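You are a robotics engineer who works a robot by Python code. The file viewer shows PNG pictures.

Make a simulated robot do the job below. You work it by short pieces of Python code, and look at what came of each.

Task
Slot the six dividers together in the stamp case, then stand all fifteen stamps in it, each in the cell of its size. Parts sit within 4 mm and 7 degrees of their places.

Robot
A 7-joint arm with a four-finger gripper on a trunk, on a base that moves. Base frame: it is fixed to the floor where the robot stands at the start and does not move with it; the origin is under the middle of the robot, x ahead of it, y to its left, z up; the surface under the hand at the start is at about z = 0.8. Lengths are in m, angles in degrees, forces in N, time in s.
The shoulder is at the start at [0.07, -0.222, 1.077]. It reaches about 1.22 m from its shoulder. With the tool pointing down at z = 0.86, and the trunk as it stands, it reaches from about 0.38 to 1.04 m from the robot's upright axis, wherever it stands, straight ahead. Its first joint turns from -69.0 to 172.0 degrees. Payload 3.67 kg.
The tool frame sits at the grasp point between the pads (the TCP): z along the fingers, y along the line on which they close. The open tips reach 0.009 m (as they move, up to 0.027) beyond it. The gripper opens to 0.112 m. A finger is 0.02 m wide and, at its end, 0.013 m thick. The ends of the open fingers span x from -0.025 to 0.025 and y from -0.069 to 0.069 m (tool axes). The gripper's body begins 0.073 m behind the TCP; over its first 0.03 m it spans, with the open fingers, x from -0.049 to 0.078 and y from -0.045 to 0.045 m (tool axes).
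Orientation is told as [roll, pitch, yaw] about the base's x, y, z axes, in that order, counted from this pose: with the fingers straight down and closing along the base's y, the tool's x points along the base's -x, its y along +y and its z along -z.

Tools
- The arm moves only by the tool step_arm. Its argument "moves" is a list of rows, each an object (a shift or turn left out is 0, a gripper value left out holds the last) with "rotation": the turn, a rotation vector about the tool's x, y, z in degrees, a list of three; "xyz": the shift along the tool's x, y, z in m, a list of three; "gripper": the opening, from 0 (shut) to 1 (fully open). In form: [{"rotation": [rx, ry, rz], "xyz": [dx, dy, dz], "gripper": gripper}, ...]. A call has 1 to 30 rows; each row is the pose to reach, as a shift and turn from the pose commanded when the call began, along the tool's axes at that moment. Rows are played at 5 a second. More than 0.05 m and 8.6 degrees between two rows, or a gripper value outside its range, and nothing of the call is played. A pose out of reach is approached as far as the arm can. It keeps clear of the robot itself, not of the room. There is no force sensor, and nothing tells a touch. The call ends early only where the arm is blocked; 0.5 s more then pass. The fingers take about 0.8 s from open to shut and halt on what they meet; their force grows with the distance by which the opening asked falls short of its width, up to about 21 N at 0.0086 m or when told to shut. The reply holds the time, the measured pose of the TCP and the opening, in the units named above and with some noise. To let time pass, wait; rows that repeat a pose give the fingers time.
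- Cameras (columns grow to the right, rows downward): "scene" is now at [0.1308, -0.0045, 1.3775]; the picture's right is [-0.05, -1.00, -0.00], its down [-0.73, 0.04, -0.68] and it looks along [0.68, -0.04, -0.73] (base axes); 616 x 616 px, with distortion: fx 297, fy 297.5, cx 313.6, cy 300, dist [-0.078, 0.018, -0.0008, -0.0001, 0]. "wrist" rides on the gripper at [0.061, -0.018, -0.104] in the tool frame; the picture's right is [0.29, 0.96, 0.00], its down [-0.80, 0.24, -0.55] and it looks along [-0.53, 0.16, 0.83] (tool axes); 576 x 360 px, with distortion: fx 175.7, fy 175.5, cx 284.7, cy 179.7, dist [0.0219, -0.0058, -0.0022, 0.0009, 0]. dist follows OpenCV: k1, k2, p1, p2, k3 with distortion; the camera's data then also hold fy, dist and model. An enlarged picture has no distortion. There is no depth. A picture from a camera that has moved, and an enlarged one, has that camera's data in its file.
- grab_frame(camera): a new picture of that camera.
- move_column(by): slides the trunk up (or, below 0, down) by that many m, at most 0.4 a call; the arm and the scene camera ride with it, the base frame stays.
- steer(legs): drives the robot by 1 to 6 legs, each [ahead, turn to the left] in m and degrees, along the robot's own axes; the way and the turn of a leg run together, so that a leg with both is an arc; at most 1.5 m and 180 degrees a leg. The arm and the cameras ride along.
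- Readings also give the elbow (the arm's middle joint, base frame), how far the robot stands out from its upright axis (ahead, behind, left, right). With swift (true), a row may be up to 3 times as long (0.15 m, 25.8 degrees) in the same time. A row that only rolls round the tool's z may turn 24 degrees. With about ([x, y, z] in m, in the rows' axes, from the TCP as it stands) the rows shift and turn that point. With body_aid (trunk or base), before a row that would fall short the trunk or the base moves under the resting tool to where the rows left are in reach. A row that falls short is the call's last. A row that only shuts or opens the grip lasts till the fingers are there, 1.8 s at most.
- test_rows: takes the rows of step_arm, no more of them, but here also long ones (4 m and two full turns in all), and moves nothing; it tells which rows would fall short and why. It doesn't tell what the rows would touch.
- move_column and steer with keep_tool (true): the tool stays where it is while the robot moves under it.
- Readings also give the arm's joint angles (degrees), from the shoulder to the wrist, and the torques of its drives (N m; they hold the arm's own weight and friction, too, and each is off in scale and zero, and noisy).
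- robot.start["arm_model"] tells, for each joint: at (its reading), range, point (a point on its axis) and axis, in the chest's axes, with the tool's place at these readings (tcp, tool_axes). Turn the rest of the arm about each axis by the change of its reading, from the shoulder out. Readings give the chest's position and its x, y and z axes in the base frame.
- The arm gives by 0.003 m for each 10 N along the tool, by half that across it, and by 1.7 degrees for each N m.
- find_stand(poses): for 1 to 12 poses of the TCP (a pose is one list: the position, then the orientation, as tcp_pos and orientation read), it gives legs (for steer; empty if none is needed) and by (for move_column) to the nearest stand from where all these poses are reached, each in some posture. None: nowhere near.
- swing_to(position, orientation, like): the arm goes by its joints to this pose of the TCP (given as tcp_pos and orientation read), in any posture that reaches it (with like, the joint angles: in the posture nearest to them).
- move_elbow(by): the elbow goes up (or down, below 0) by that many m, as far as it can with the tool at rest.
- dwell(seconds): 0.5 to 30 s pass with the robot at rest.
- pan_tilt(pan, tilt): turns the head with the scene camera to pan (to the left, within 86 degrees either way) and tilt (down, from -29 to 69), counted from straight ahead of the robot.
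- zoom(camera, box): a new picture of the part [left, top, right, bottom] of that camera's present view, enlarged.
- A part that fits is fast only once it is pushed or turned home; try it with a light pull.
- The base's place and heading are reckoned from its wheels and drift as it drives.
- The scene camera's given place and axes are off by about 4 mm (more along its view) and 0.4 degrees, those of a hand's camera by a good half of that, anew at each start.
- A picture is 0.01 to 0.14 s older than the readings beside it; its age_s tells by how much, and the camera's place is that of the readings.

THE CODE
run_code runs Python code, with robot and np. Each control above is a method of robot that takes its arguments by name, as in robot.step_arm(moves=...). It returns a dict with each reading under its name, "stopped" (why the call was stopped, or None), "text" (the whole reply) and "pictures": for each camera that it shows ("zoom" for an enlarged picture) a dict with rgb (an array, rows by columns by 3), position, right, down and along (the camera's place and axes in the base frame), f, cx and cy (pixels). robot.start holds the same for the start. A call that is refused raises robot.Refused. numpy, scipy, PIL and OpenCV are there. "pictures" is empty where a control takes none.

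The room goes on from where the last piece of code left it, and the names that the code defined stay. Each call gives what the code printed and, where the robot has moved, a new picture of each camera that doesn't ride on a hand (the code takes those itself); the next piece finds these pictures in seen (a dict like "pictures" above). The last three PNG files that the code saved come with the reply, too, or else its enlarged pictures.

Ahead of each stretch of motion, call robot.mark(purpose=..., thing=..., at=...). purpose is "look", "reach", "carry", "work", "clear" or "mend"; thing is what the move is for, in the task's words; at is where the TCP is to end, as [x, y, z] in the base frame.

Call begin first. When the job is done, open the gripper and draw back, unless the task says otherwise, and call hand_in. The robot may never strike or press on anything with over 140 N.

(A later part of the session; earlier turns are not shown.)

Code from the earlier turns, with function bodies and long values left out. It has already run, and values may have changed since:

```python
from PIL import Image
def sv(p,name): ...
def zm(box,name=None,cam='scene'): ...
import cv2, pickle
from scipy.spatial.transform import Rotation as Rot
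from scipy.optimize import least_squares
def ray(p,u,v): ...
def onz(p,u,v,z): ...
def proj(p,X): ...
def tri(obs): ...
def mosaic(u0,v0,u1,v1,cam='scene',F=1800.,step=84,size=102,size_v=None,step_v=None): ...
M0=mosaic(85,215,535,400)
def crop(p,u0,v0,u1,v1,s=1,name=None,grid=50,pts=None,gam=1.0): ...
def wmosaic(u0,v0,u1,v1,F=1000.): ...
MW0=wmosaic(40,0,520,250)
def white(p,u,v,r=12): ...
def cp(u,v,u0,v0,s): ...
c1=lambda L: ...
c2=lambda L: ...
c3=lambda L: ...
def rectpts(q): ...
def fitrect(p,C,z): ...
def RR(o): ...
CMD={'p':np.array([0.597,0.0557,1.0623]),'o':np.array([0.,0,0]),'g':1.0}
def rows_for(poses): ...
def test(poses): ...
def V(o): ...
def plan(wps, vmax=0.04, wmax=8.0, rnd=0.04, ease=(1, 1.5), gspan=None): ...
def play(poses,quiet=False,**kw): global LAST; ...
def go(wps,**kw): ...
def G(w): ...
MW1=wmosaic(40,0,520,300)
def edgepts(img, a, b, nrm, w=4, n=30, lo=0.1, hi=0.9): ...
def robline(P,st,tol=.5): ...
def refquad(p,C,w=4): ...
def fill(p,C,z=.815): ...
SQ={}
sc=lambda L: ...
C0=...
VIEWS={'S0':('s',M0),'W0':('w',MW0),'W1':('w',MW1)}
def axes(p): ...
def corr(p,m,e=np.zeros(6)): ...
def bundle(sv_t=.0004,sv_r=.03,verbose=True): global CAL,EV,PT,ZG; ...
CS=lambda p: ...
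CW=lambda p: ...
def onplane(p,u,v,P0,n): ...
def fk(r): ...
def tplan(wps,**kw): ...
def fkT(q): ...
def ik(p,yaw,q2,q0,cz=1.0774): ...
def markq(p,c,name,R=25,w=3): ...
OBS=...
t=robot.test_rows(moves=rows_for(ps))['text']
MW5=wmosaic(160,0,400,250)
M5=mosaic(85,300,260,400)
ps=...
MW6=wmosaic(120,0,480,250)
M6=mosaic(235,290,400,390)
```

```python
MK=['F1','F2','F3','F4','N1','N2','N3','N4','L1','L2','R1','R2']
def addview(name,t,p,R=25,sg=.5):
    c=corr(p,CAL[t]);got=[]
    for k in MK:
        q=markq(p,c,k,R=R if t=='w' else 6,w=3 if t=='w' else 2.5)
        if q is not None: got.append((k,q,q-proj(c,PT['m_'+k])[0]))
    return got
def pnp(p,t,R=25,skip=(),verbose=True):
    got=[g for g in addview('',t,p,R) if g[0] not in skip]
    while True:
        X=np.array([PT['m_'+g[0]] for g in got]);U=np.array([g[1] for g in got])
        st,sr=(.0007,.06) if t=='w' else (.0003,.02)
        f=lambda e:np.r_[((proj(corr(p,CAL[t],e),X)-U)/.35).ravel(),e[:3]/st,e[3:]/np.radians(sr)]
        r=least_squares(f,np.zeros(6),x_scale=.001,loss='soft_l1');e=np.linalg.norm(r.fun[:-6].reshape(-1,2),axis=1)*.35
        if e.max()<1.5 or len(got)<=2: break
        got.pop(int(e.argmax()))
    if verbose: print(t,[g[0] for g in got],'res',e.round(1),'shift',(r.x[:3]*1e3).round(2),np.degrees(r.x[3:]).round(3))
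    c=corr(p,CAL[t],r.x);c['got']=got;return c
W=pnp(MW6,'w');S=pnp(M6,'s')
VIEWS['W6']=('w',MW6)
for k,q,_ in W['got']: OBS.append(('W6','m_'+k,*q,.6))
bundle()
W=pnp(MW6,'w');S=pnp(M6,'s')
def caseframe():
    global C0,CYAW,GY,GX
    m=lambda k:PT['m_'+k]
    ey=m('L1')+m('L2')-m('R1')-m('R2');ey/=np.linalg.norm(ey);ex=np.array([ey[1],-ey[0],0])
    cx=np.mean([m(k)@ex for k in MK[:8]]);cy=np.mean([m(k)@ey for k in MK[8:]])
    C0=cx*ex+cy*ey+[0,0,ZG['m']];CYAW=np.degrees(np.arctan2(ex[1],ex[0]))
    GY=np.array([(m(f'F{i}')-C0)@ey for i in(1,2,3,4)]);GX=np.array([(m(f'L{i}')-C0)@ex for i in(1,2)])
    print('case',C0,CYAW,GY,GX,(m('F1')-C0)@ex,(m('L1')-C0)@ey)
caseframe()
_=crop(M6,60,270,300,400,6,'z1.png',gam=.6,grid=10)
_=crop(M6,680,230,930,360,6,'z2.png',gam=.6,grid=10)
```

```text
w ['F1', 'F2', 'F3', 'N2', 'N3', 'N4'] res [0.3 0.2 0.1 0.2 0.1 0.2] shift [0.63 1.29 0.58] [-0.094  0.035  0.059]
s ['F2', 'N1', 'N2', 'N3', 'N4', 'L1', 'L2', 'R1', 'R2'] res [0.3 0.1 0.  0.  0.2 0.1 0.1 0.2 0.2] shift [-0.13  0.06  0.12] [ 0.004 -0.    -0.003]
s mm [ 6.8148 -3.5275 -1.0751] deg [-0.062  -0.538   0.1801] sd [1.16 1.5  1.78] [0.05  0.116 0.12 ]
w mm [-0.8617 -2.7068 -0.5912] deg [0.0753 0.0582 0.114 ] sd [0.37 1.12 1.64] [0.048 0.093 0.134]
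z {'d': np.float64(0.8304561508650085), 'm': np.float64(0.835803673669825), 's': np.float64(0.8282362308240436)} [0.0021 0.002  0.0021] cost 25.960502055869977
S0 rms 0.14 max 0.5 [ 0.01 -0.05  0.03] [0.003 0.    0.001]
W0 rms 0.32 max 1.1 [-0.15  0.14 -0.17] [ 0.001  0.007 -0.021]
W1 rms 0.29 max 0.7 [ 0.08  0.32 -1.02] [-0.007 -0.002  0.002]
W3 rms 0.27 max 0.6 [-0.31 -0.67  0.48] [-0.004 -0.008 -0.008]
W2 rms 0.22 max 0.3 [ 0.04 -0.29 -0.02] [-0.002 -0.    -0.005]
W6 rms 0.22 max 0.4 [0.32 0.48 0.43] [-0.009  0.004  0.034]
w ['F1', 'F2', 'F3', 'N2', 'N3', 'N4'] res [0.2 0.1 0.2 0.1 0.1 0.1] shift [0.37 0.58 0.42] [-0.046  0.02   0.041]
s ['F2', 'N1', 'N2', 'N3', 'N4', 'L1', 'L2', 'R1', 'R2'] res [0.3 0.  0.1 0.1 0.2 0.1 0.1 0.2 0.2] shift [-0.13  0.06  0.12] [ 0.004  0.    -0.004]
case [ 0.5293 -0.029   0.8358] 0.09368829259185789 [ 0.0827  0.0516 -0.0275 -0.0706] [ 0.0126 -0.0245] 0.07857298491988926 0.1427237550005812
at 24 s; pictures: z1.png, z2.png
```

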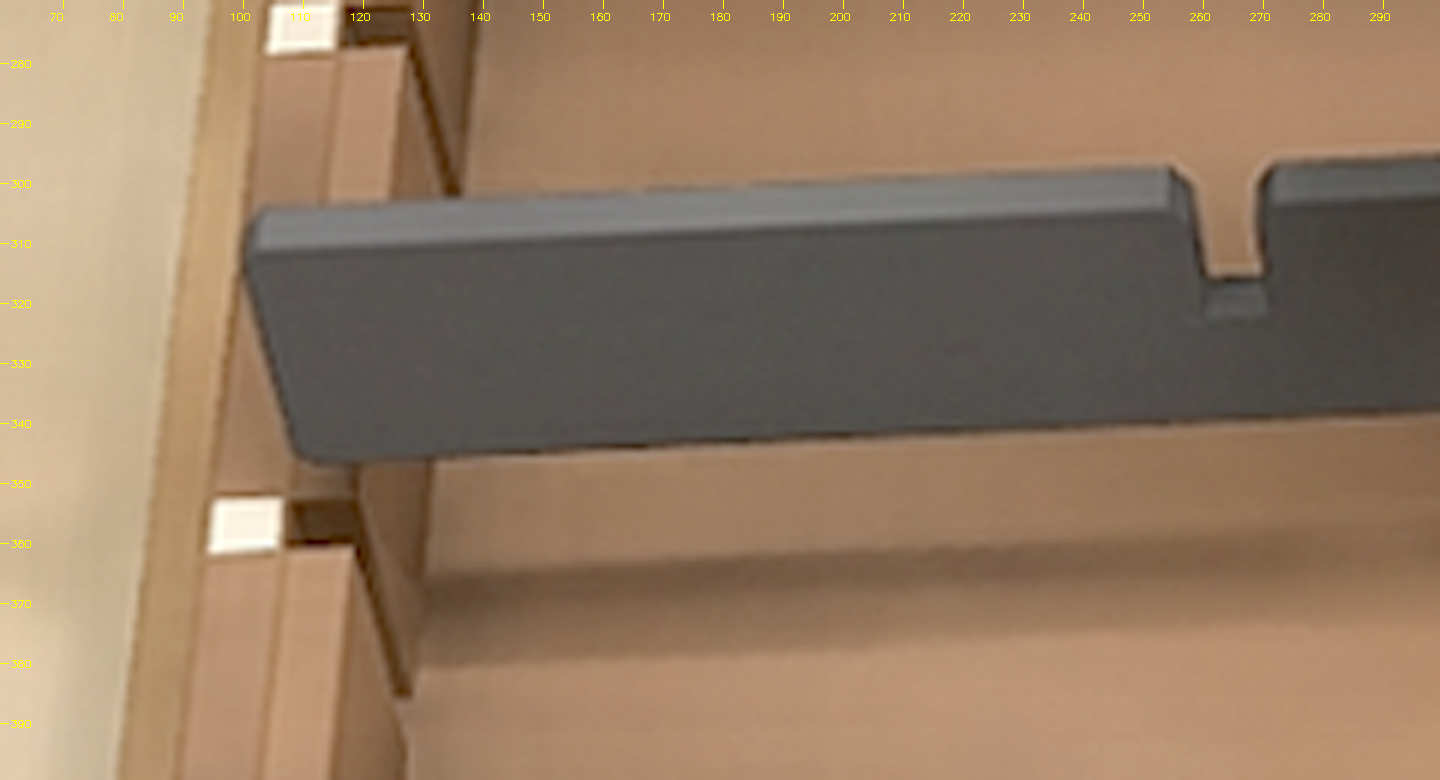

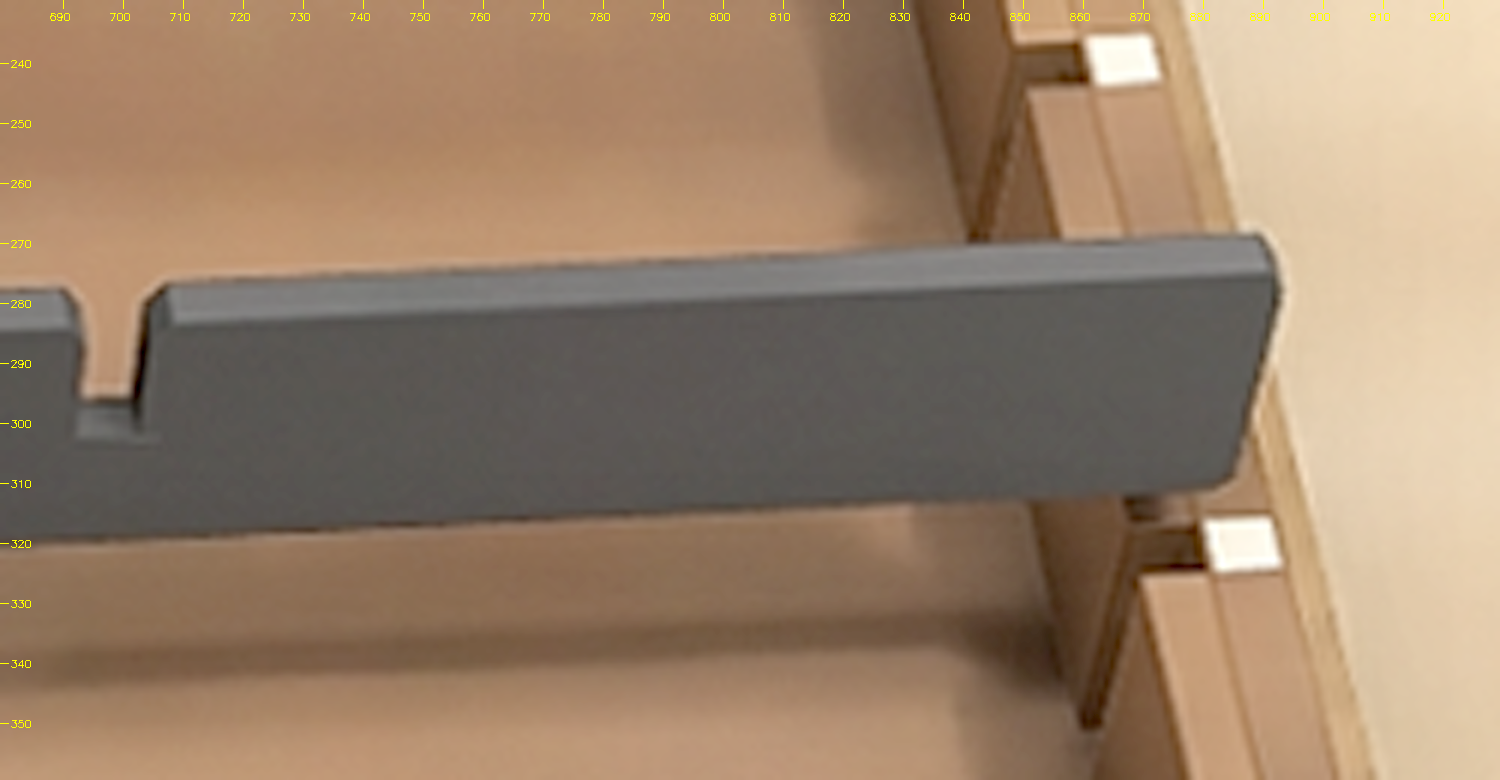

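```python
DV={'L':.2795,'H':.0218,'T':.003,'SW':.0036}
def dframe(q):
    # q: x,y,z of bottom centre, yaw of u, pitch (u end up), lean
    return np.array(q[:3]),Rot.from_euler('ZYX',[q[3],-q[4],q[5]],degrees=True).as_matrix()
def dedges(q,cam,L,slots,top,ranges,H,T):
    o,R=dframe(q);c=R.T@(np.array(cam['position'])-o);s=np.sign(c[1]);E=[];sw=DV['SW']/2
    def spans(cut):
        B=[-L/2+.003]+[x for sl in sorted(slots) for x in(sl-.004,sl+.004)]*cut+[L/2-.003];out=[]
        for a,b in zip(B[::2],B[1::2]):
            for lo,hi in ranges:
                if min(b,hi)-max(a,lo)>.004: out.append((max(a,lo),min(b,hi)))
        return out
    for a,b in spans(int(top)): E.append(('top',[a,-s*T/2,H],[b,-s*T/2,H],[0,-s,1.]))
    for a,b in spans(int(not top)): E.append(('bot',[a,s*T/2,0],[b,s*T/2,0],[0,s,-1.]))
    vis=lambda u:any(lo<=u<=hi for lo,hi in ranges)
    for u,n,h0,h1,nm in [(L/2,1,.003,H-.003,'end'),(-L/2,-1,.003,H-.003,'end')]+[(sl-k*sw,k,*((H/2+.003,H-.002) if top else (.002,H/2-.004)),'slot') for sl in slots for k in(1,-1)]:
        if vis(u):
            w=-s*T/2 if (c[0]-u)*n>0 else s*T/2
            E.append((nm,[u,w,h0],[u,w,h1],[n,0,0]))
    return E
def fitdiv(q0,cams,L,slots,top,free=(),pts=(),wins=(1,.5,.3),prior=(.003,.003,.003,1,1,1.),show=None,verbose=True):
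    # cams: list of (camera, ranges of u seen, window px, kinds); pts: extra (camera, model point, pixel)
    x=np.r_[q0,L,DV['H'],DV['T']];x0=x.copy();sg=np.r_[prior,[.002 if k in free else 1e-6 for k in'LHT']]
    for wk in wins:
        Mz=[]
        for ci,(cam,ranges,win,kinds) in enumerate(cams):
            img=cam.setdefault('_R',-cam['rgb'][...,0].astype(np.float32));o,R=dframe(x);Hh,Ww=img.shape
            for ei,(nm,a,b,n) in enumerate(dedges(x,cam,x[6],slots,top,ranges,x[7],x[8])):
                if nm not in kinds: continue
                A,B=proj(cam,o+np.array([a,b])@R.T);ln=np.linalg.norm(B-A)
                if ln<4: continue
                d=(B-A)/ln;nn=np.array([-d[1],d[0]]);mid=o+R@((np.array(a)+b)/2)
                if nm in('top','bot'): ref=proj(cam,o+R@np.array([(a[0]+b[0])/2,0,x[7]/2]))[0];sgn=np.sign(nn@((A+B)/2-ref))
                else: sgn=np.sign(nn@(proj(cam,mid+R@np.array(n)*.001)[0]-(A+B)/2))
                P,st=edgepts(img,A,B,nn*sgn,max(2.5,win*wk),n=int(np.clip(ln/6,4,25)),lo=0,hi=1)
                ok=(st>3)&(P[:,0]>10)&(P[:,1]>10)&(P[:,0]<Ww-10)&(P[:,1]<Hh-10)
                if ok.sum(): Mz.append((ci,ei,P[ok],nm))
        def f(x,det=False):
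            o,R=dframe(x);out=[];Es=[dedges(x,c[0],x[6],slots,top,c[1],x[7],x[8]) for c in cams]
            for ci,ei,P,nm in Mz:
                _,a,b,_n=Es[ci][ei];A,B=proj(cams[ci][0],o+np.array([a,b])@R.T);d=(B-A)/np.linalg.norm(B-A)
                out.append((P-A)@np.array([-d[1],d[0]])/.4)
            for cam,m,uv in pts: out.append((proj(cam,o+R@np.array(m))[0]-uv)/.5)
            if det: return out
            return np.r_[np.concatenate(out),(x-x0)/sg]
        r=least_squares(f,x,x_scale=np.r_[[.001]*3,[.3]*3,np.minimum(sg[6:],.001)],loss='cauchy',f_scale=1.5);x=r.x
    if verbose:
        sd=np.sqrt(np.diag(np.linalg.pinv(r.jac.T@r.jac)));print('fit',x,'\n sd',sd[:6])
        print([(m[0],m[3],len(e),round(float(np.median(e))*.4,1)) for m,e in zip(Mz,f(x,True))],[e*.5 for e in f(x,True)[len(Mz):]])
    if show:
        for ci,(cam,*_) in enumerate(cams):
            P=np.vstack([m[2] for m in Mz if m[0]==ci]);im=(255*(cam['rgb']/255.)**.6).astype(np.uint8).copy();o,R=dframe(x)
            for nm,a,b,n in dedges(x,cam,x[6],slots,top,cams[ci][1],x[7],x[8]):
                A,B=proj(cam,o+np.array([a,b])@R.T);cv2.line(im,tuple((A*16).astype(int)),tuple((B*16).astype(int)),(255,255,0),1,cv2.LINE_AA,4)
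            for u,v in P: cv2.circle(im,(int(u*16),int(v*16)),20,(0,255,255),-1,cv2.LINE_AA,4)
            lo=np.maximum(P.min(0)-60,0).astype(int);hi=(P.max(0)+60).astype(int);im=im[lo[1]:hi[1],lo[0]:hi[0]]
            k=min(1600/im.shape[1],1100/im.shape[0],4);Image.fromarray(cv2.resize(im,None,fx=k,fy=k,interpolation=cv2.INTER_CUBIC)).save(f'z{ci+1}.png')
    return x
def incase(X):
    return Rot.from_euler('z',-CYAW,degrees=True).apply(np.array(X)-C0)
def report(x):
    o,R=dframe(x)
    for s in(1,-1): print('end',s,(incase(o+R@[s*x[6]/2,0,0])*1e3).round(2),'mm (case frame, z above rim)')
x=fitdiv([.5048,-.029,.8445,90,0,0],[(S,[(.037,.15),(-.15,-.035)],8,('top','bot','end','slot')),(W,[(.033,.088)],14,('top','bot'))],.2795,list(GY),True,free='LHT',show=True)
report(x);print(GX*1e3)
```

```text
fit [ 0.5055 -0.0302  0.8428 90.2109  0.197   0.0229  0.2795  0.0223  0.0029] 
 sd [0.0001 0.     0.0001 0.0247 0.0393 0.5749]
[(0, 'top', 23, 0.0), (0, 'top', 14, -0.1), (0, 'top', 5, -0.1), (0, 'top', 11, -0.2), (0, 'top', 22, 0.1), (0, 'bot', 25, -0.0), (0, 'bot', 24, 0.0), (0, 'end', 4, 0.0), (0, 'end', 4, -0.0), (0, 'slot', 4, 0.0), (0, 'slot', 4, 0.1), (0, 'slot', 3, -0.0), (0, 'slot', 4, -0.1), (0, 'slot', 4, 0.2), (0, 'slot', 4, 0.1), (1, 'top', 22, 0.0), (1, 'top', 25, -0.0), (1, 'bot', 25, 0.0)] []
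end 1 [-24.12 138.55   7.47] mm (case frame, z above rim)
end -1 [ -23.55 -140.91    6.51] mm (case frame, z above rim)
[ 12.5585 -24.4847]
at 24 s; pictures: z1.png, z2.png
```

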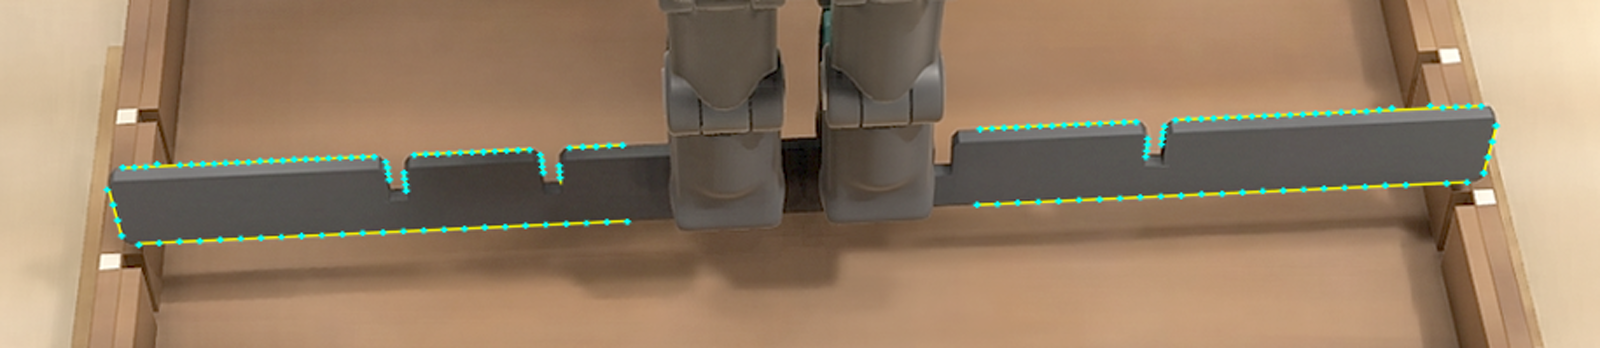

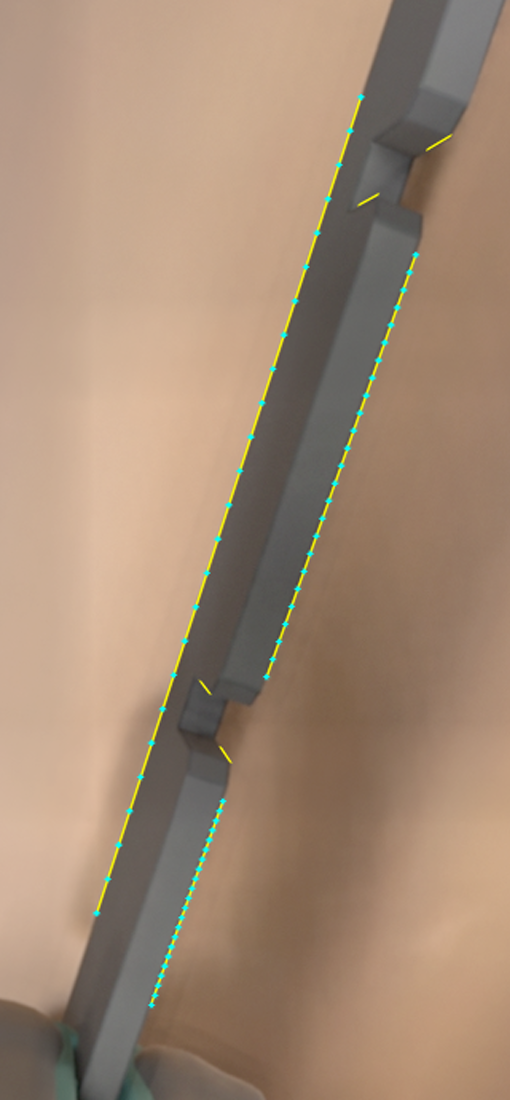

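```python
DV.update(L=.2795,H=.0223,T=.0029)
def nudge(d=(0,0,0),o=(0,0,0),g=None,n=2,**kw):
    p0,o0,g0=CMD['p'].copy(),CMD['o'].copy(),CMD['g'];g=g0 if g is None else g
    return play([(p0+np.array(d)*t,o0+np.array(o)*t,g0+(g-g0)*t) for t in np.linspace(0,1,n+1)[1:]],**kw)
def measlong(xp,rs,rw,show=True,**kw):
    global MWc,Mc,W,S
    MWc=wmosaic(120,0,480,250);Mc=mosaic(235,290,400,390)
    W=pnp(MWc,'w');S=pnp(Mc,'s')
    x=fitdiv(xp[:6],[(S,rs,6,('top','bot','end','slot')),(W,rw,10,('top','bot'))],DV['L'],list(GY),True,show=show,**kw)
    report(x);return x
robot.mark(purpose='carry',thing='near long divider',at=[.5049,-.026,.849])
nudge([-.00065,.00118,-.0053],[-.2,0,-.117])
x=measlong(np.r_[.5049,-.029,.8375,90.1,0,0],[(.037,.15),(-.15,-.035)],[(.033,.088)])
```

```text
t 24.9 n 2 cmd [ 0.5048 -0.026   0.8737] [ -0.2     0.    -89.917] tcp [0.506, -0.0259, 0.8735] [0.0, 0.0, -89.9] w 0.0031 
  q [156.9, -13.7, 20.3, 131.6, 10.4, -22.3, 104.3] tau [24.89, 12.7, 0.97, -10.2, 0.12, 0.28, 0.11] chest [0.0005, -0.0003, 1.0769]
w ['F1', 'F2', 'F3', 'N2', 'N3', 'N4'] res [0.2 0.1 0.1 0.2 0.  0.1] shift [-0.64 -1.45  1.15] [ 0.013 -0.005 -0.009]
s ['F2', 'F4', 'N1', 'N2', 'N3', 'N4', 'L1', 'L2', 'R1', 'R2'] res [0.2 0.7 0.1 0.1 0.1 0.2 0.1 0.  0.2 0.3] shift [-0.12  0.01  0.08] [ 0.002 -0.001 -0.002]
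fit [ 0.5048 -0.029   0.8372 90.2362  0.1496  0.0943  0.2795  0.0223  0.0029] 
 sd [0.     0.     0.     0.0238 0.0392 0.0299]
[(0, 'top', 24, 0.0), (0, 'top', 14, -0.1), (0, 'top', 5, -0.2), (0, 'top', 10, -0.2), (0, 'top', 22, 0.3), (0, 'bot', 25, -0.0), (0, 'bot', 24, -0.0), (0, 'end', 4, -0.1), (0, 'end', 4, -0.0), (0, 'slot', 4, -0.1), (0, 'slot', 4, 0.1), (0, 'slot', 3, 0.0), (0, 'slot', 4, -0.2), (0, 'slot', 4, 0.2), (0, 'slot', 4, 0.1), (1, 'top', 22, 0.0), (1, 'top', 25, -0.0), (1, 'bot', 25, -0.0)] []
end 1 [-24.91 139.72   1.79] mm (case frame, z above rim)
end -1 [ -24.22 -139.78    1.06] mm (case frame, z above rim)
at 25 s; pictures: scene, z1.png, z2.png
```

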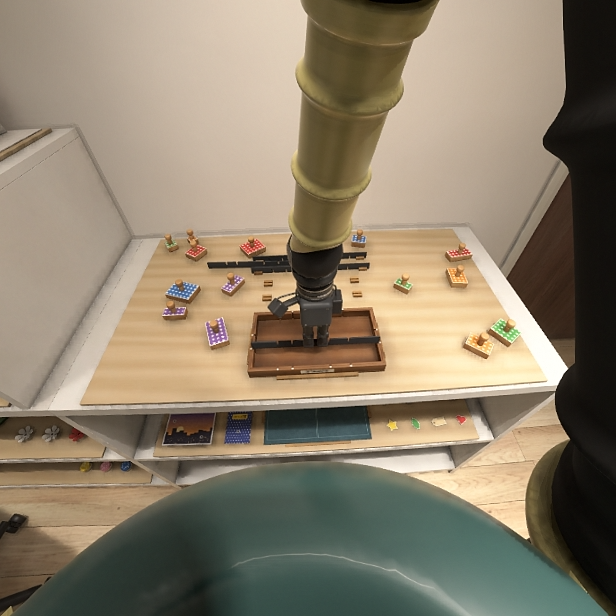

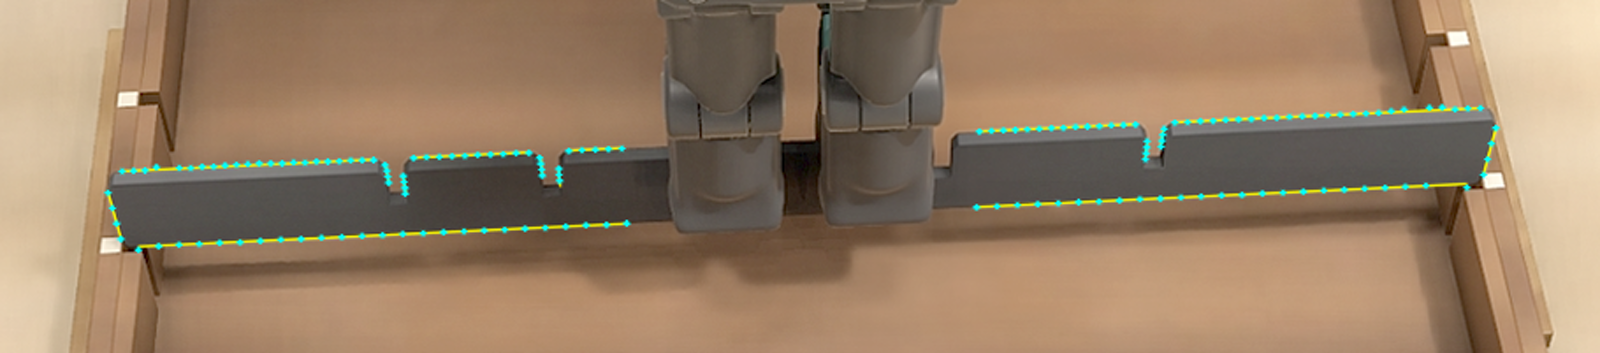

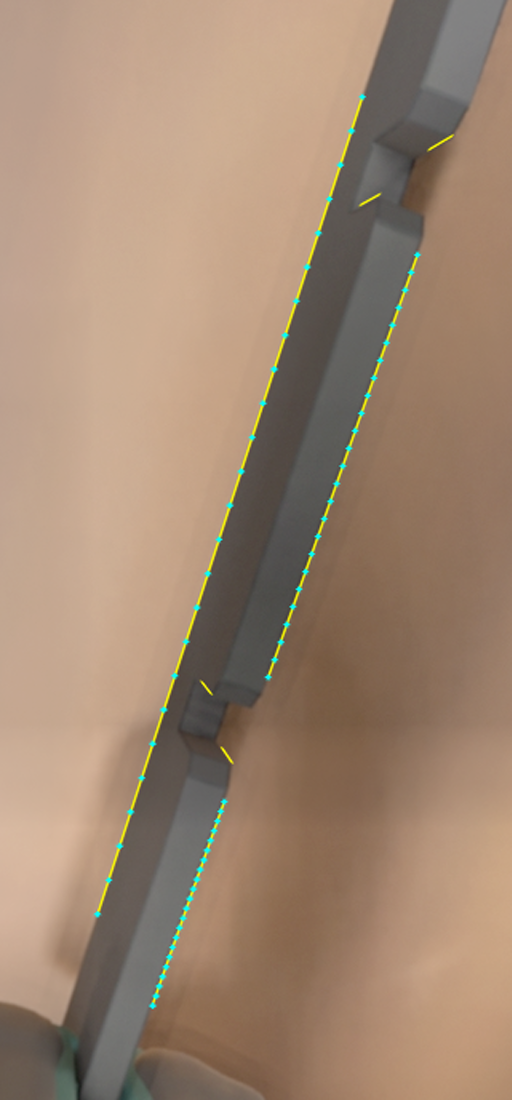

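```python
p0,o0=CMD['p'].copy(),CMD['o'].copy()
robot.mark(purpose='work',thing='near long divider',at=[.5049,-.026,.8505])
play([(p0+[0,0,-.0008],o0+[0,0,-.15],0),(p0+[.00005,0,-.002],o0+[0,0,-.15],0),(p0+[.00015,0,-.0042],o0+[0,0,-.15],0)])
x=measlong(np.r_[.5049,-.029,.834,90.1,0,0],[(.037,.13),(-.13,-.035)],[(.033,.088)],show=False)
_=crop(Mc,60,270,300,400,6,'z1.png',gam=.6,grid=10)
_=crop(Mc,680,230,930,360,6,'z2.png',gam=.6,grid=10)
```

```text
t 25.7 n 3 cmd [ 0.505  -0.026   0.8695] [ -0.2     0.    -90.067] tcp [0.5067, -0.0261, 0.8687] [0.0, 0.1, -89.9] w 0.0031 
  q [156.4, -13.8, 20.3, 131.6, 10.4, -21.8, 104.2] tau [26.7, 12.76, 0.52, -9.21, 0.14, 0.27, -0.03] chest [0.0006, -0.0003, 1.0769]
w ['F1', 'F2', 'F3', 'N2', 'N3', 'N4'] res [0.1 0.1 0.2 0.1 0.1 0.1] shift [-0.79 -0.37  0.1 ] [-0.033 -0.019 -0.035]
s ['F2', 'F4', 'N1', 'N2', 'N3', 'N4', 'L1', 'L2', 'R1', 'R2'] res [0.3 0.7 0.1 0.  0.1 0.1 0.1 0.  0.2 0.3] shift [-0.24  0.02  0.12] [ 0.004  0.    -0.002]
fit [ 0.5048 -0.0291  0.8332 90.1807  0.1435  0.1314  0.2795  0.0223  0.0029] 
 sd [0.     0.     0.0001 0.0261 0.0438 0.0297]
[(0, 'top', 23, 0.1), (0, 'top', 14, -0.1), (0, 'top', 5, -0.2), (0, 'top', 10, -0.2), (0, 'top', 18, 0.4), (0, 'bot', 25, -0.0), (0, 'bot', 25, 0.0), (0, 'slot', 4, -0.1), (0, 'slot', 4, 0.0), (0, 'slot', 3, 0.1), (0, 'slot', 4, -0.1), (0, 'slot', 4, 0.2), (0, 'slot', 4, 0.1), (1, 'top', 22, 0.0), (1, 'top', 25, -0.0), (1, 'bot', 25, 0.0)] []
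end 1 [-24.76 139.68  -2.25] mm (case frame, z above rim)
end -1 [ -24.33 -139.82   -2.95] mm (case frame, z above rim)
at 26 s; pictures: scene, z1.png, z2.png
```

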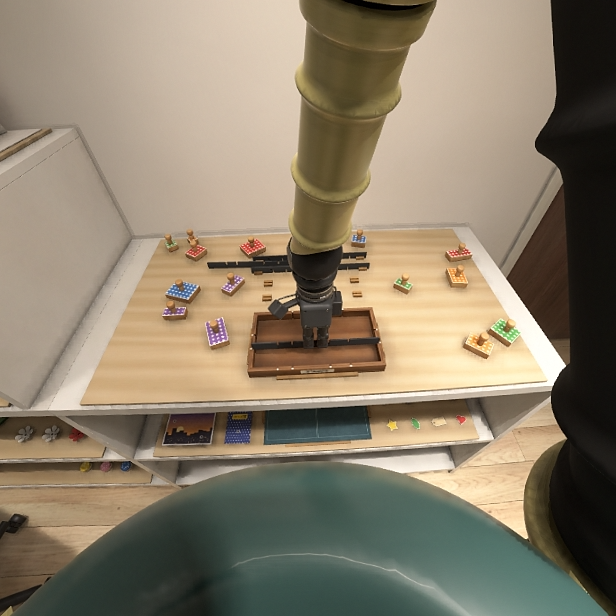

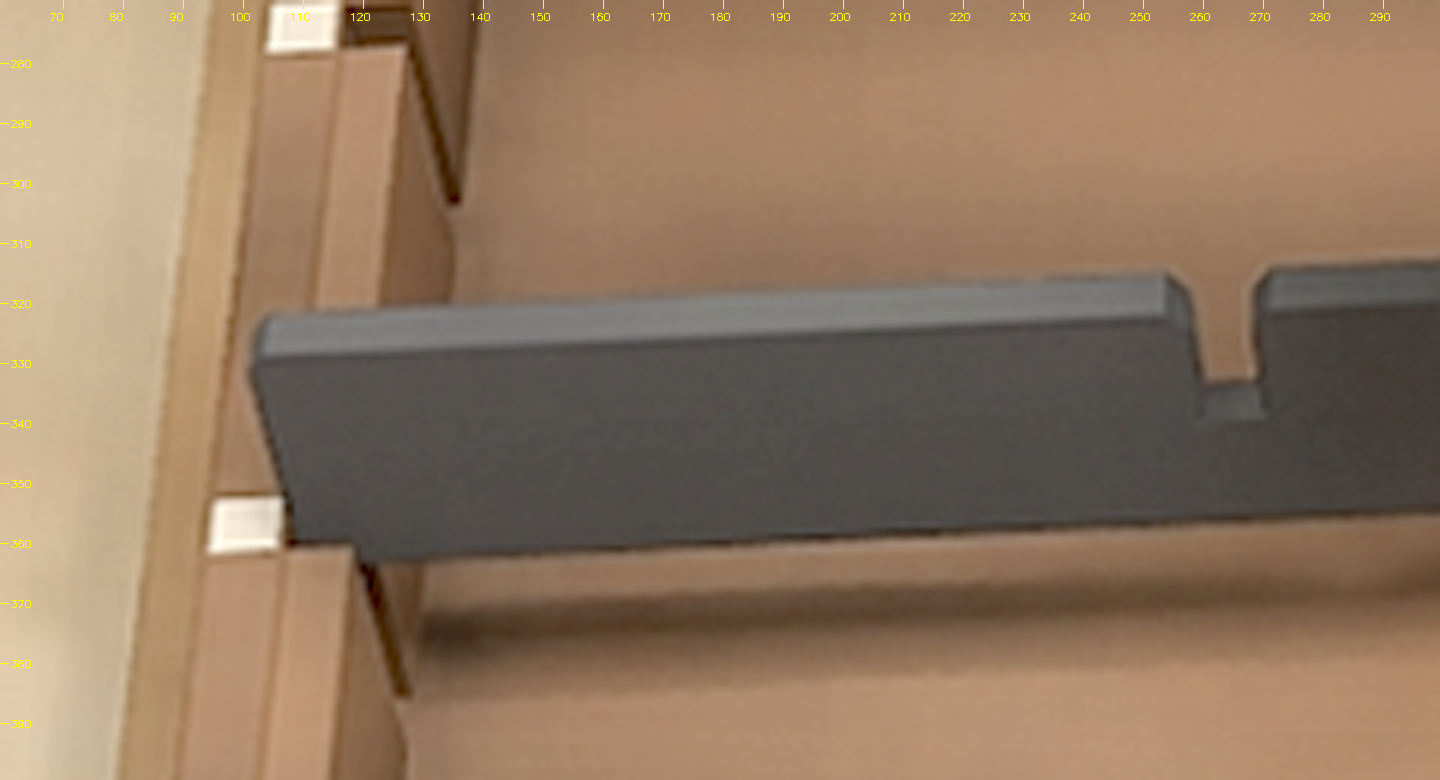

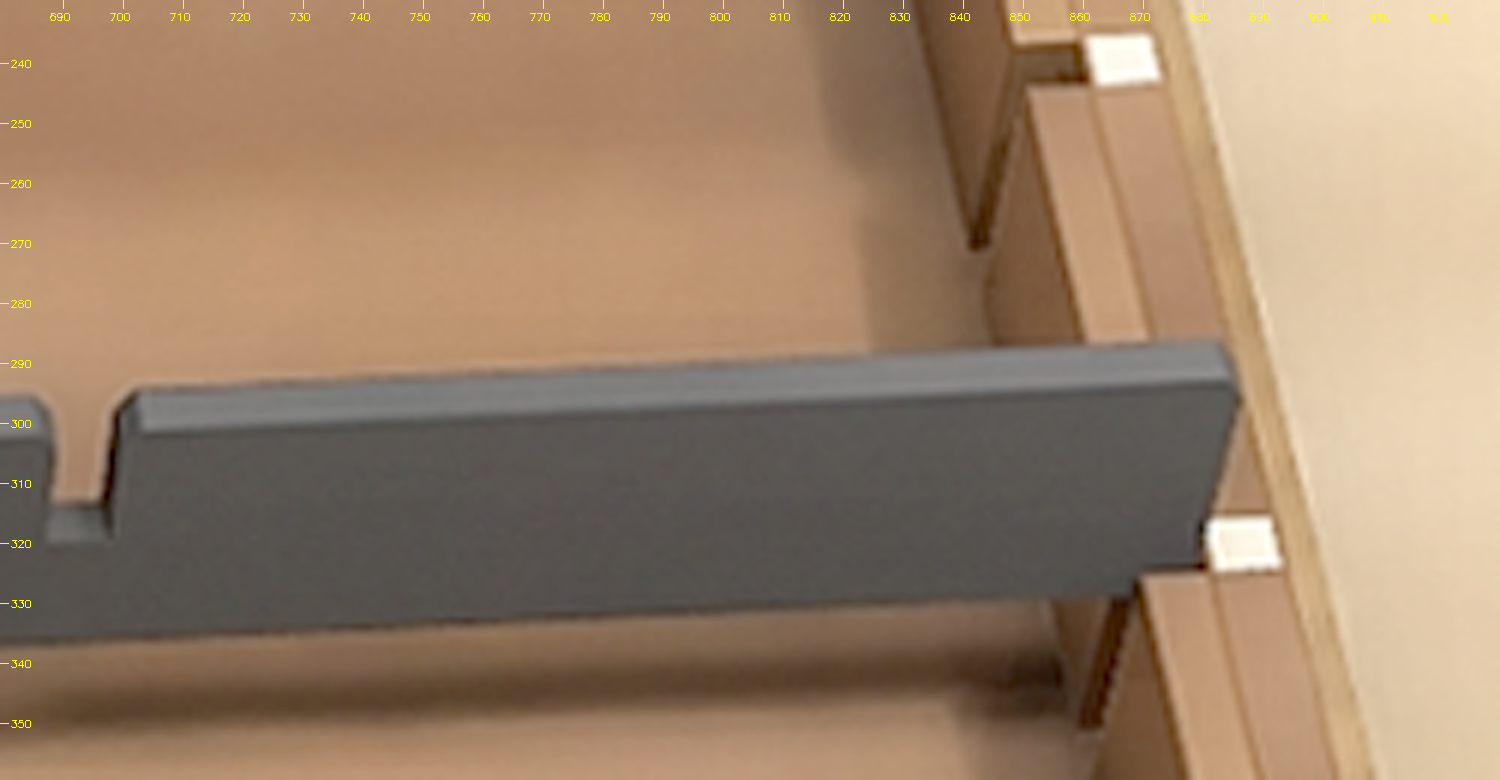

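```python
robot.mark(purpose='work',thing='near long divider',at=[.505,-.026,.8493])
go([(CMD['p']+[0,0,-.0202],CMD['o'].copy(),0)],vmax=.007,ease=(.5,1))
x=measlong(np.r_[.5049,-.029,.8143,90.1,0,0],[(.037,.12),(-.12,-.035)],[(.033,.088)],show=False)
sv(Mc,'z1.png')
```

```text
t 26.9 n 5 cmd [ 0.505  -0.026   0.8493] [ -0.2     0.    -90.067] tcp [0.5053, -0.0273, 0.8497] [0.1, -0.1, -89.9] w 0.0031 
  q [154.1, -14.5, 19.9, 131.6, 10.7, -19.4, 104.0] tau [22.41, 13.19, 1.1, -7.61, 0.07, 0.52, -0.12] chest [0.0002, -0.0002, 1.077]
w ['F1', 'F2', 'F3', 'N2', 'N3', 'N4'] res [0.1 0.1 0.1 0.1 0.4 0.7] shift [-0.75 -0.25  0.34] [-0.031  0.017 -0.022]
s ['F4', 'N1', 'N2', 'N3', 'N4', 'L1', 'L2', 'R1', 'R2'] res [0.5 0.1 0.1 0.1 0.2 0.2 0.1 0.3 0.3] shift [ 0.16 -0.05 -0.04] [ 0.008 -0.004 -0.025]
fit [ 0.5049 -0.0295  0.8136 90.1079 -0.0957  0.1901  0.2795  0.0223  0.0029] 
 sd [0.     0.     0.0001 0.0262 0.0451 0.0303]
[(0, 'top', 20, -0.0), (0, 'top', 14, -0.2), (0, 'top', 4, 0.4), (0, 'top', 10, -0.2), (0, 'top', 15, 0.0), (0, 'bot', 25, 0.0), (0, 'bot', 25, 0.0), (0, 'slot', 4, -0.1), (0, 'slot', 4, -0.1), (0, 'slot', 1, -0.1), (0, 'slot', 3, -0.8), (0, 'slot', 4, 0.3), (0, 'slot', 4, 0.3), (1, 'top', 22, 0.0), (1, 'top', 24, -0.0), (1, 'bot', 25, -0.0)] []
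end 1 [-24.41 139.3  -22.42] mm (case frame, z above rim)
end -1 [ -24.34 -140.2   -21.95] mm (case frame, z above rim)
at 27 s; pictures: scene, z1.png
```

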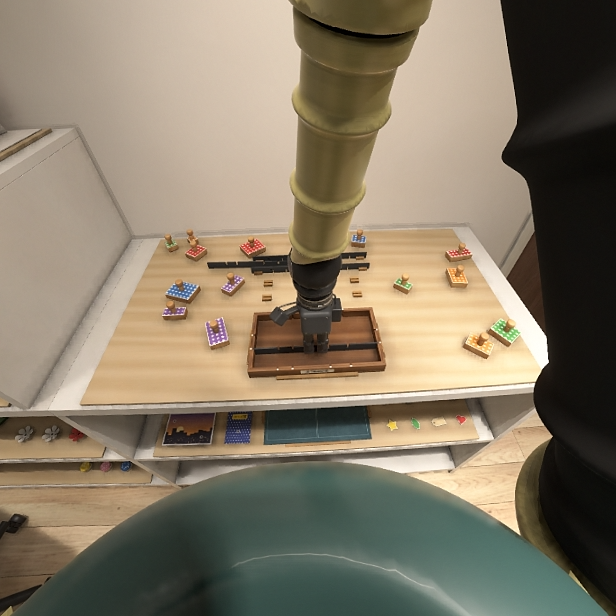

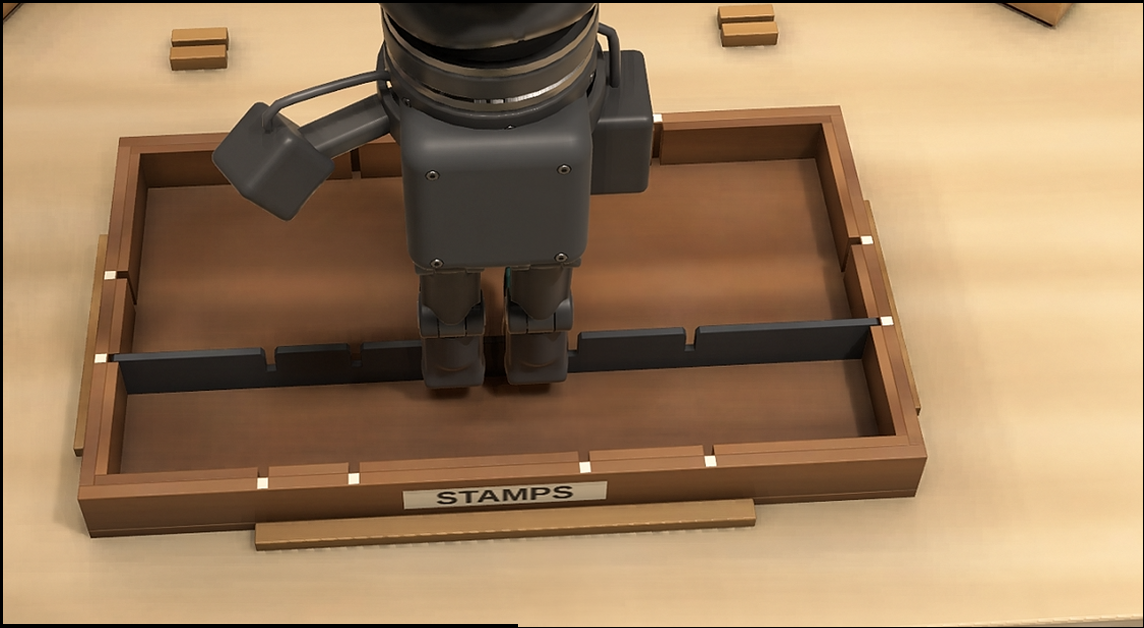

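```python
p0,o0=CMD['p'].copy(),CMD['o'].copy()
robot.mark(purpose='work',thing='near long divider',at=[.505,-.0256,.8515])
play([(p0+[0,.0004,-.001],o0,0),(p0+[0,.0004,-.0035],o0,0),(p0+[0,.0004,-.0035],o0,0),(p0+[0,.0004,0],o0,0),(p0+[0,.0004,.0022],o0,0)])
x=measlong(np.r_[.5049,-.029,.8143,90.1,0,0],[(.037,.12),(-.12,-.035)],[(.033,.088)],show=False)
```

```text
t 28.2 n 5 cmd [ 0.505  -0.0256  0.8515] [ -0.2     0.    -90.067] tcp [0.5068, -0.0253, 0.8508] [0.1, 0.0, -89.9] w 0.0031 
  q [154.3, -14.6, 20.0, 131.6, 10.9, -19.6, 104.0] tau [25.71, 14.25, 0.97, -9.06, 0.08, 0.33, 0.02] chest [0.0005, -0.0002, 1.0767]
w ['F1', 'F2', 'F3', 'N2', 'N3'] res [0.1 0.1 0.3 0.1 0.1] shift [ 0.42 -0.43  0.5 ] [-0.094 -0.035  0.009]
s ['F4', 'N1', 'N2', 'N3', 'N4', 'L1', 'L2', 'R1', 'R2'] res [0.3 0.  0.1 0.1 0.2 0.1 0.1 0.3 0.3] shift [-0.06 -0.08  0.06] [ 0.004 -0.001 -0.026]
fit [ 0.505  -0.0285  0.814  90.0548 -0.1135  0.2303  0.2795  0.0223  0.0029] 
 sd [0.     0.     0.0001 0.0266 0.0453 0.0309]
[(0, 'top', 20, 0.0), (0, 'top', 14, -0.1), (0, 'top', 4, 1.0), (0, 'top', 10, -0.1), (0, 'top', 15, 0.1), (0, 'bot', 25, 0.0), (0, 'bot', 25, 0.0), (0, 'slot', 4, -0.0), (0, 'slot', 4, -0.0), (0, 'slot', 2, -0.3), (0, 'slot', 4, -0.3), (0, 'slot', 4, 0.2), (0, 'slot', 4, 0.2), (1, 'top', 22, 0.0), (1, 'top', 23, -0.0), (1, 'bot', 25, 0.0)] []
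end 1 [-24.22 140.28 -22.03] mm (case frame, z above rim)
end -1 [ -24.41 -139.22  -21.48] mm (case frame, z above rim)
at 28 s; pictures: scene, 416_zoom.png, 417_zoom.png, 418_zoom.png
```

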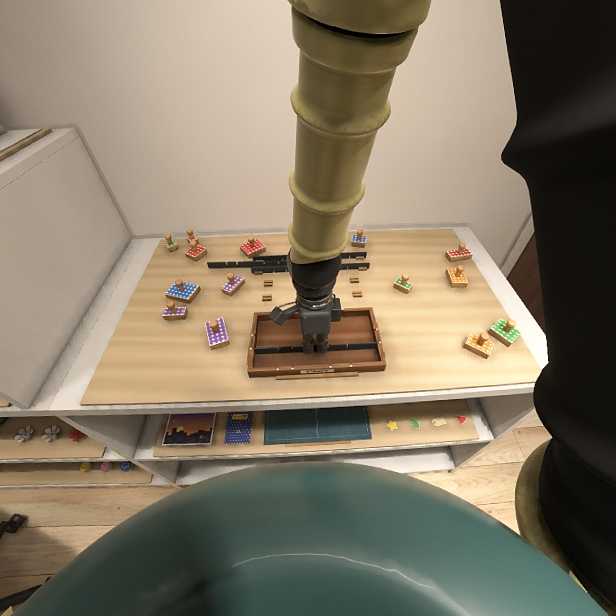

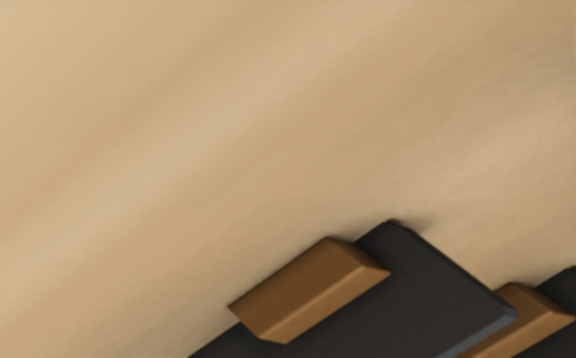

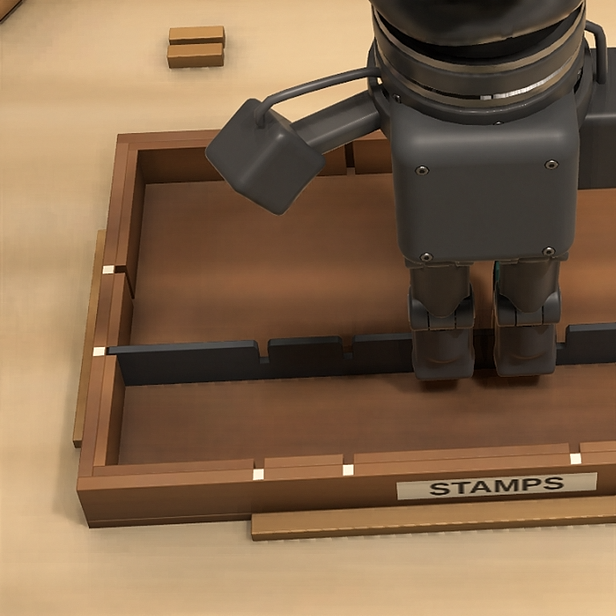

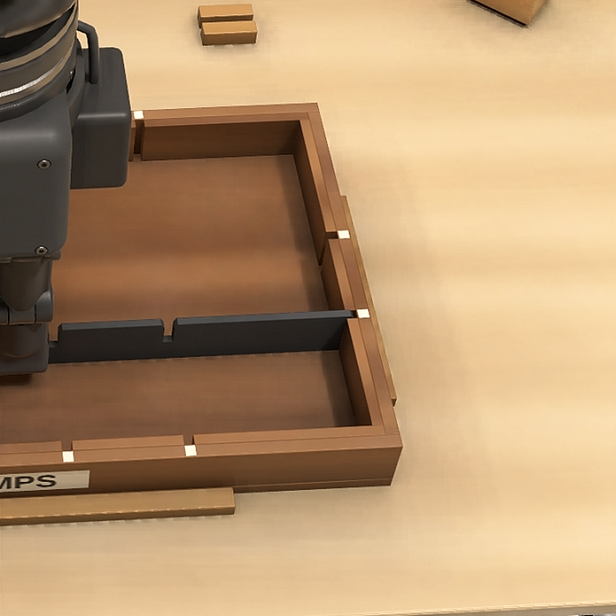

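```python
S0=corr(M0,CAL['s'],EV['S0']);W0c=corr(MW0,CAL['w'],EV['W0']);ZT=ZG['d']-DV['H']
a=onz(S0,*cp(50,221,790,260,2.6),ZG['d']);b=onz(S0,*cp(1551,199,790,260,2.6),ZG['d']);print(a,b,ZT)
LBx=fitdiv([*((a+b)/2)[:2],ZT,np.degrees(np.arctan2(*(a-b)[[1,0]])),0,0],[(S0,[(.012,.15)],4,('top','bot','end','slot')),(W0c,[(-.15,-.04),(.012,.15)],4,('top','bot','end','slot'))],DV['L'],list(GY),True,prior=(.003,.003,.001,1,.1,.3))
SH={}
for k,(pa,pb,u0,v0,s) in {'S1':((779,132),(1571,101),790,260,2.6),'S2':((752,304),(1578,273),790,260,2.6),'S3':((130,157),(1192,119),1440,250,3.5),'S4':((152,388),(1256,347),1440,250,3.5)}.items():
    a=onz(S0,*cp(*pa,u0,v0,s),ZG['d']);b=onz(S0,*cp(*pb,u0,v0,s),ZG['d'])
    if k in('S1','S4'): a,b=b,a   # u points to the end that goes to the case's far wall
    x=fitdiv([*((a+b)/2)[:2],ZT,np.degrees(np.arctan2(*(a-b)[[1,0]])),0,0],[(S0,[(-.09,.09)],4,('top','end')),(S0,[(-.04,.04)],4,('slot',) if k=='S1' else('bot','slot'))],.1513,list(GX),False,free='L',prior=(.003,.003,.0002,1,.05,.1),show=(k=='S2'))
    SH[k]=x
```

```text
[0.8156 0.2724 0.8305] [ 0.8056 -0.0036  0.8305] 0.8081561508650085
fit [ 0.8112  0.1347  0.8079 87.9713  0.0283 -1.0147  0.2795  0.0223  0.0029] 
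 sd [0.0001 0.0001 0.0001 0.0546 0.0674 0.1132]
[(0, 'top', 12, 0.0), (0, 'top', 8, 0.1), (0, 'top', 17, 0.1), (0, 'bot', 25, -0.0), (0, 'end', 4, 0.1), (0, 'slot', 4, 0.2), (0, 'slot', 4, 0.1), (0, 'slot', 4, 0.2), (0, 'slot', 4, 0.0), (1, 'top', 16, 0.0), (1, 'top', 10, 0.1), (1, 'top', 12, -0.1), (1, 'top', 8, -0.1), (1, 'top', 16, -0.1), (1, 'bot', 25, -0.0), (1, 'bot', 25, 0.0), (1, 'end', 4, 0.2), (1, 'end', 4, -0.4), (1, 'slot', 4, 0.4), (1, 'slot', 4, -0.6), (1, 'slot', 4, 0.2), (1, 'slot', 4, -0.6), (1, 'slot', 4, 0.2), (1, 'slot', 4, -0.4)] []
fit [  0.8347   0.0668   0.8082 -89.8715   0.005    0.0001   0.151    0.0223   0.0029] 
 sd [0.0003 0.0001 0.0002 0.1145 0.0501 0.1   ]
[(0, 'top', 25, 0.0), (0, 'end', 4, 0.1), (0, 'end', 3, 0.1), (1, 'slot', 4, 0.2), (1, 'slot', 3, -0.4), (1, 'slot', 3, 0.1), (1, 'slot', 3, -0.2)] []
fit [ 0.785   0.0666  0.8081 90.1998 -0.0023 -0.0074  0.1511  0.0223  0.0029] 
 sd [0.0002 0.0001 0.0002 0.1479 0.0498 0.1001]
[(0, 'top', 1, -0.4), (0, 'end', 4, -0.0), (0, 'end', 4, -0.0), (1, 'bot', 4, 0.0), (1, 'bot', 10, 0.1), (1, 'bot', 8, -0.1), (1, 'slot', 3, -0.2), (1, 'slot', 4, 0.2), (1, 'slot', 2, -0.3), (1, 'slot', 1, 0.1)] []
fit [ 0.8353 -0.1236  0.8081 90.003   0.0015 -0.1373  0.1514  0.0223  0.0029] 
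 sd [0.0003 0.0001 0.0002 0.1024 0.0497 0.2618]
[(0, 'top', 25, -0.1), (0, 'end', 4, -0.0), (0, 'end', 4, 0.0), (1, 'bot', 4, 0.1), (1, 'bot', 9, 0.1), (1, 'bot', 7, 0.2), (1, 'slot', 4, -0.3), (1, 'slot', 4, 0.3), (1, 'slot', 4, -0.1), (1, 'slot', 4, 0.3)] []
fit [  0.7853  -0.1236   0.8081 -90.0205   0.002    0.4184   0.1514   0.0223   0.0029] 
 sd [0.0002 0.0001 0.0002 0.093  0.0498 0.268 ]
[(0, 'top', 25, 0.1), (0, 'end', 4, 0.2), (0, 'end', 4, 0.2), (1, 'bot', 4, -0.1), (1, 'bot', 10, -0.1), (1, 'bot', 8, -0.1), (1, 'slot', 2, 0.2), (1, 'slot', 4, -0.1), (1, 'slot', 3, 0.2), (1, 'slot', 4, -0.7)] []
at 28 s; pictures: z1.png, z2.png
```

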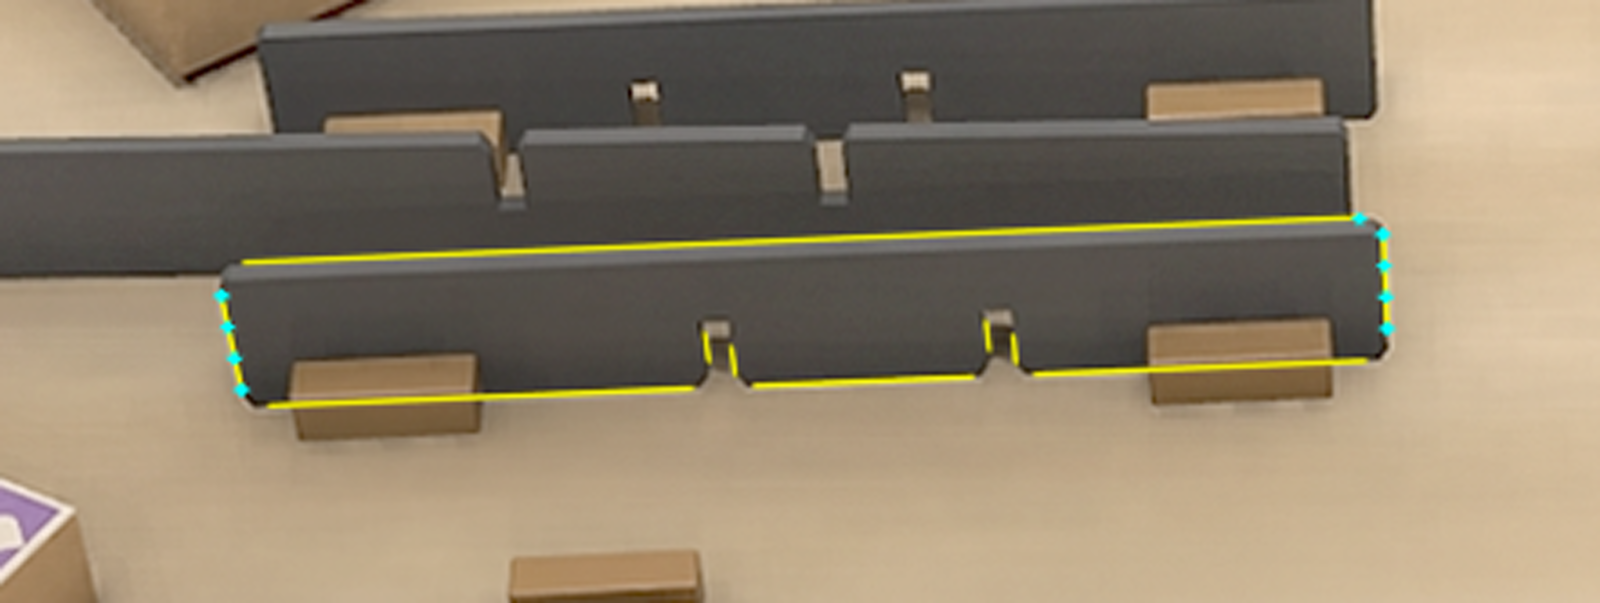

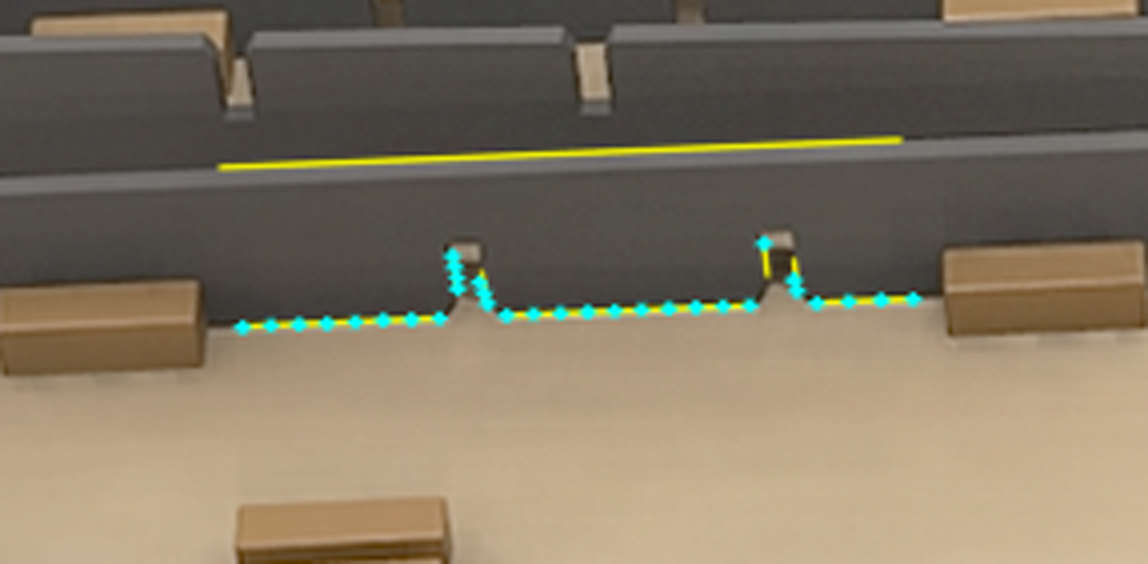

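```python
ST={k:fitrect(S0,SQ[k],ZG['s'])[0] for k in SQ}
def axis_z(c,uv,xy):
    o,d=ray(c,*uv);t=((np.array(xy)-o[:2])@d[:2])/(d[:2]@d[:2]);return o+t*d
for k,uv in [('pd',cp(186,478,490,380,2.2)),('ps',cp(786,742,490,380,2.2)),('bs',cp(1322,100,1300,120,3))]: print(k,ST[k],axis_z(S0,uv,ST[k][:2]))
W1c=corr(MW1,CAL['w'],EV['W1'])
def lathe(c,xy,prof,n=40):
    th=np.linspace(0,2*np.pi,n);return np.vstack([proj(c,np.c_[xy[0]+r*np.cos(th),xy[1]+r*np.sin(th),np.full(n,z)]) for r,z in prof])
z=ZG['s'];print(z)
prof=[(.0065,z),(.006,z+.014),(.009,z+.022),(.009,z+.034)]
_=crop(MW1,300,420,680,720,3.5,'z1.png',pts=lathe(W1c,ST['pd'][:2],prof,24))
_=crop(M0,1670,130,1800,270,7,'z2.png',pts=lathe(S0,ST['bs'][:2],prof,24))
```

```text
pd [  0.6301   0.3215 -89.5936   0.0555   0.0257] [0.6304 0.321  0.8569]
ps [ 0.563   0.202  19.4236  0.0737  0.0434] [0.5633 0.2014 0.8565]
bs [ 0.9065 -0.1871 74.4749  0.0435  0.0386] [ 0.9066 -0.1867  0.8584]
0.8282362308240436
at 28 s; pictures: z1.png, z2.png
```

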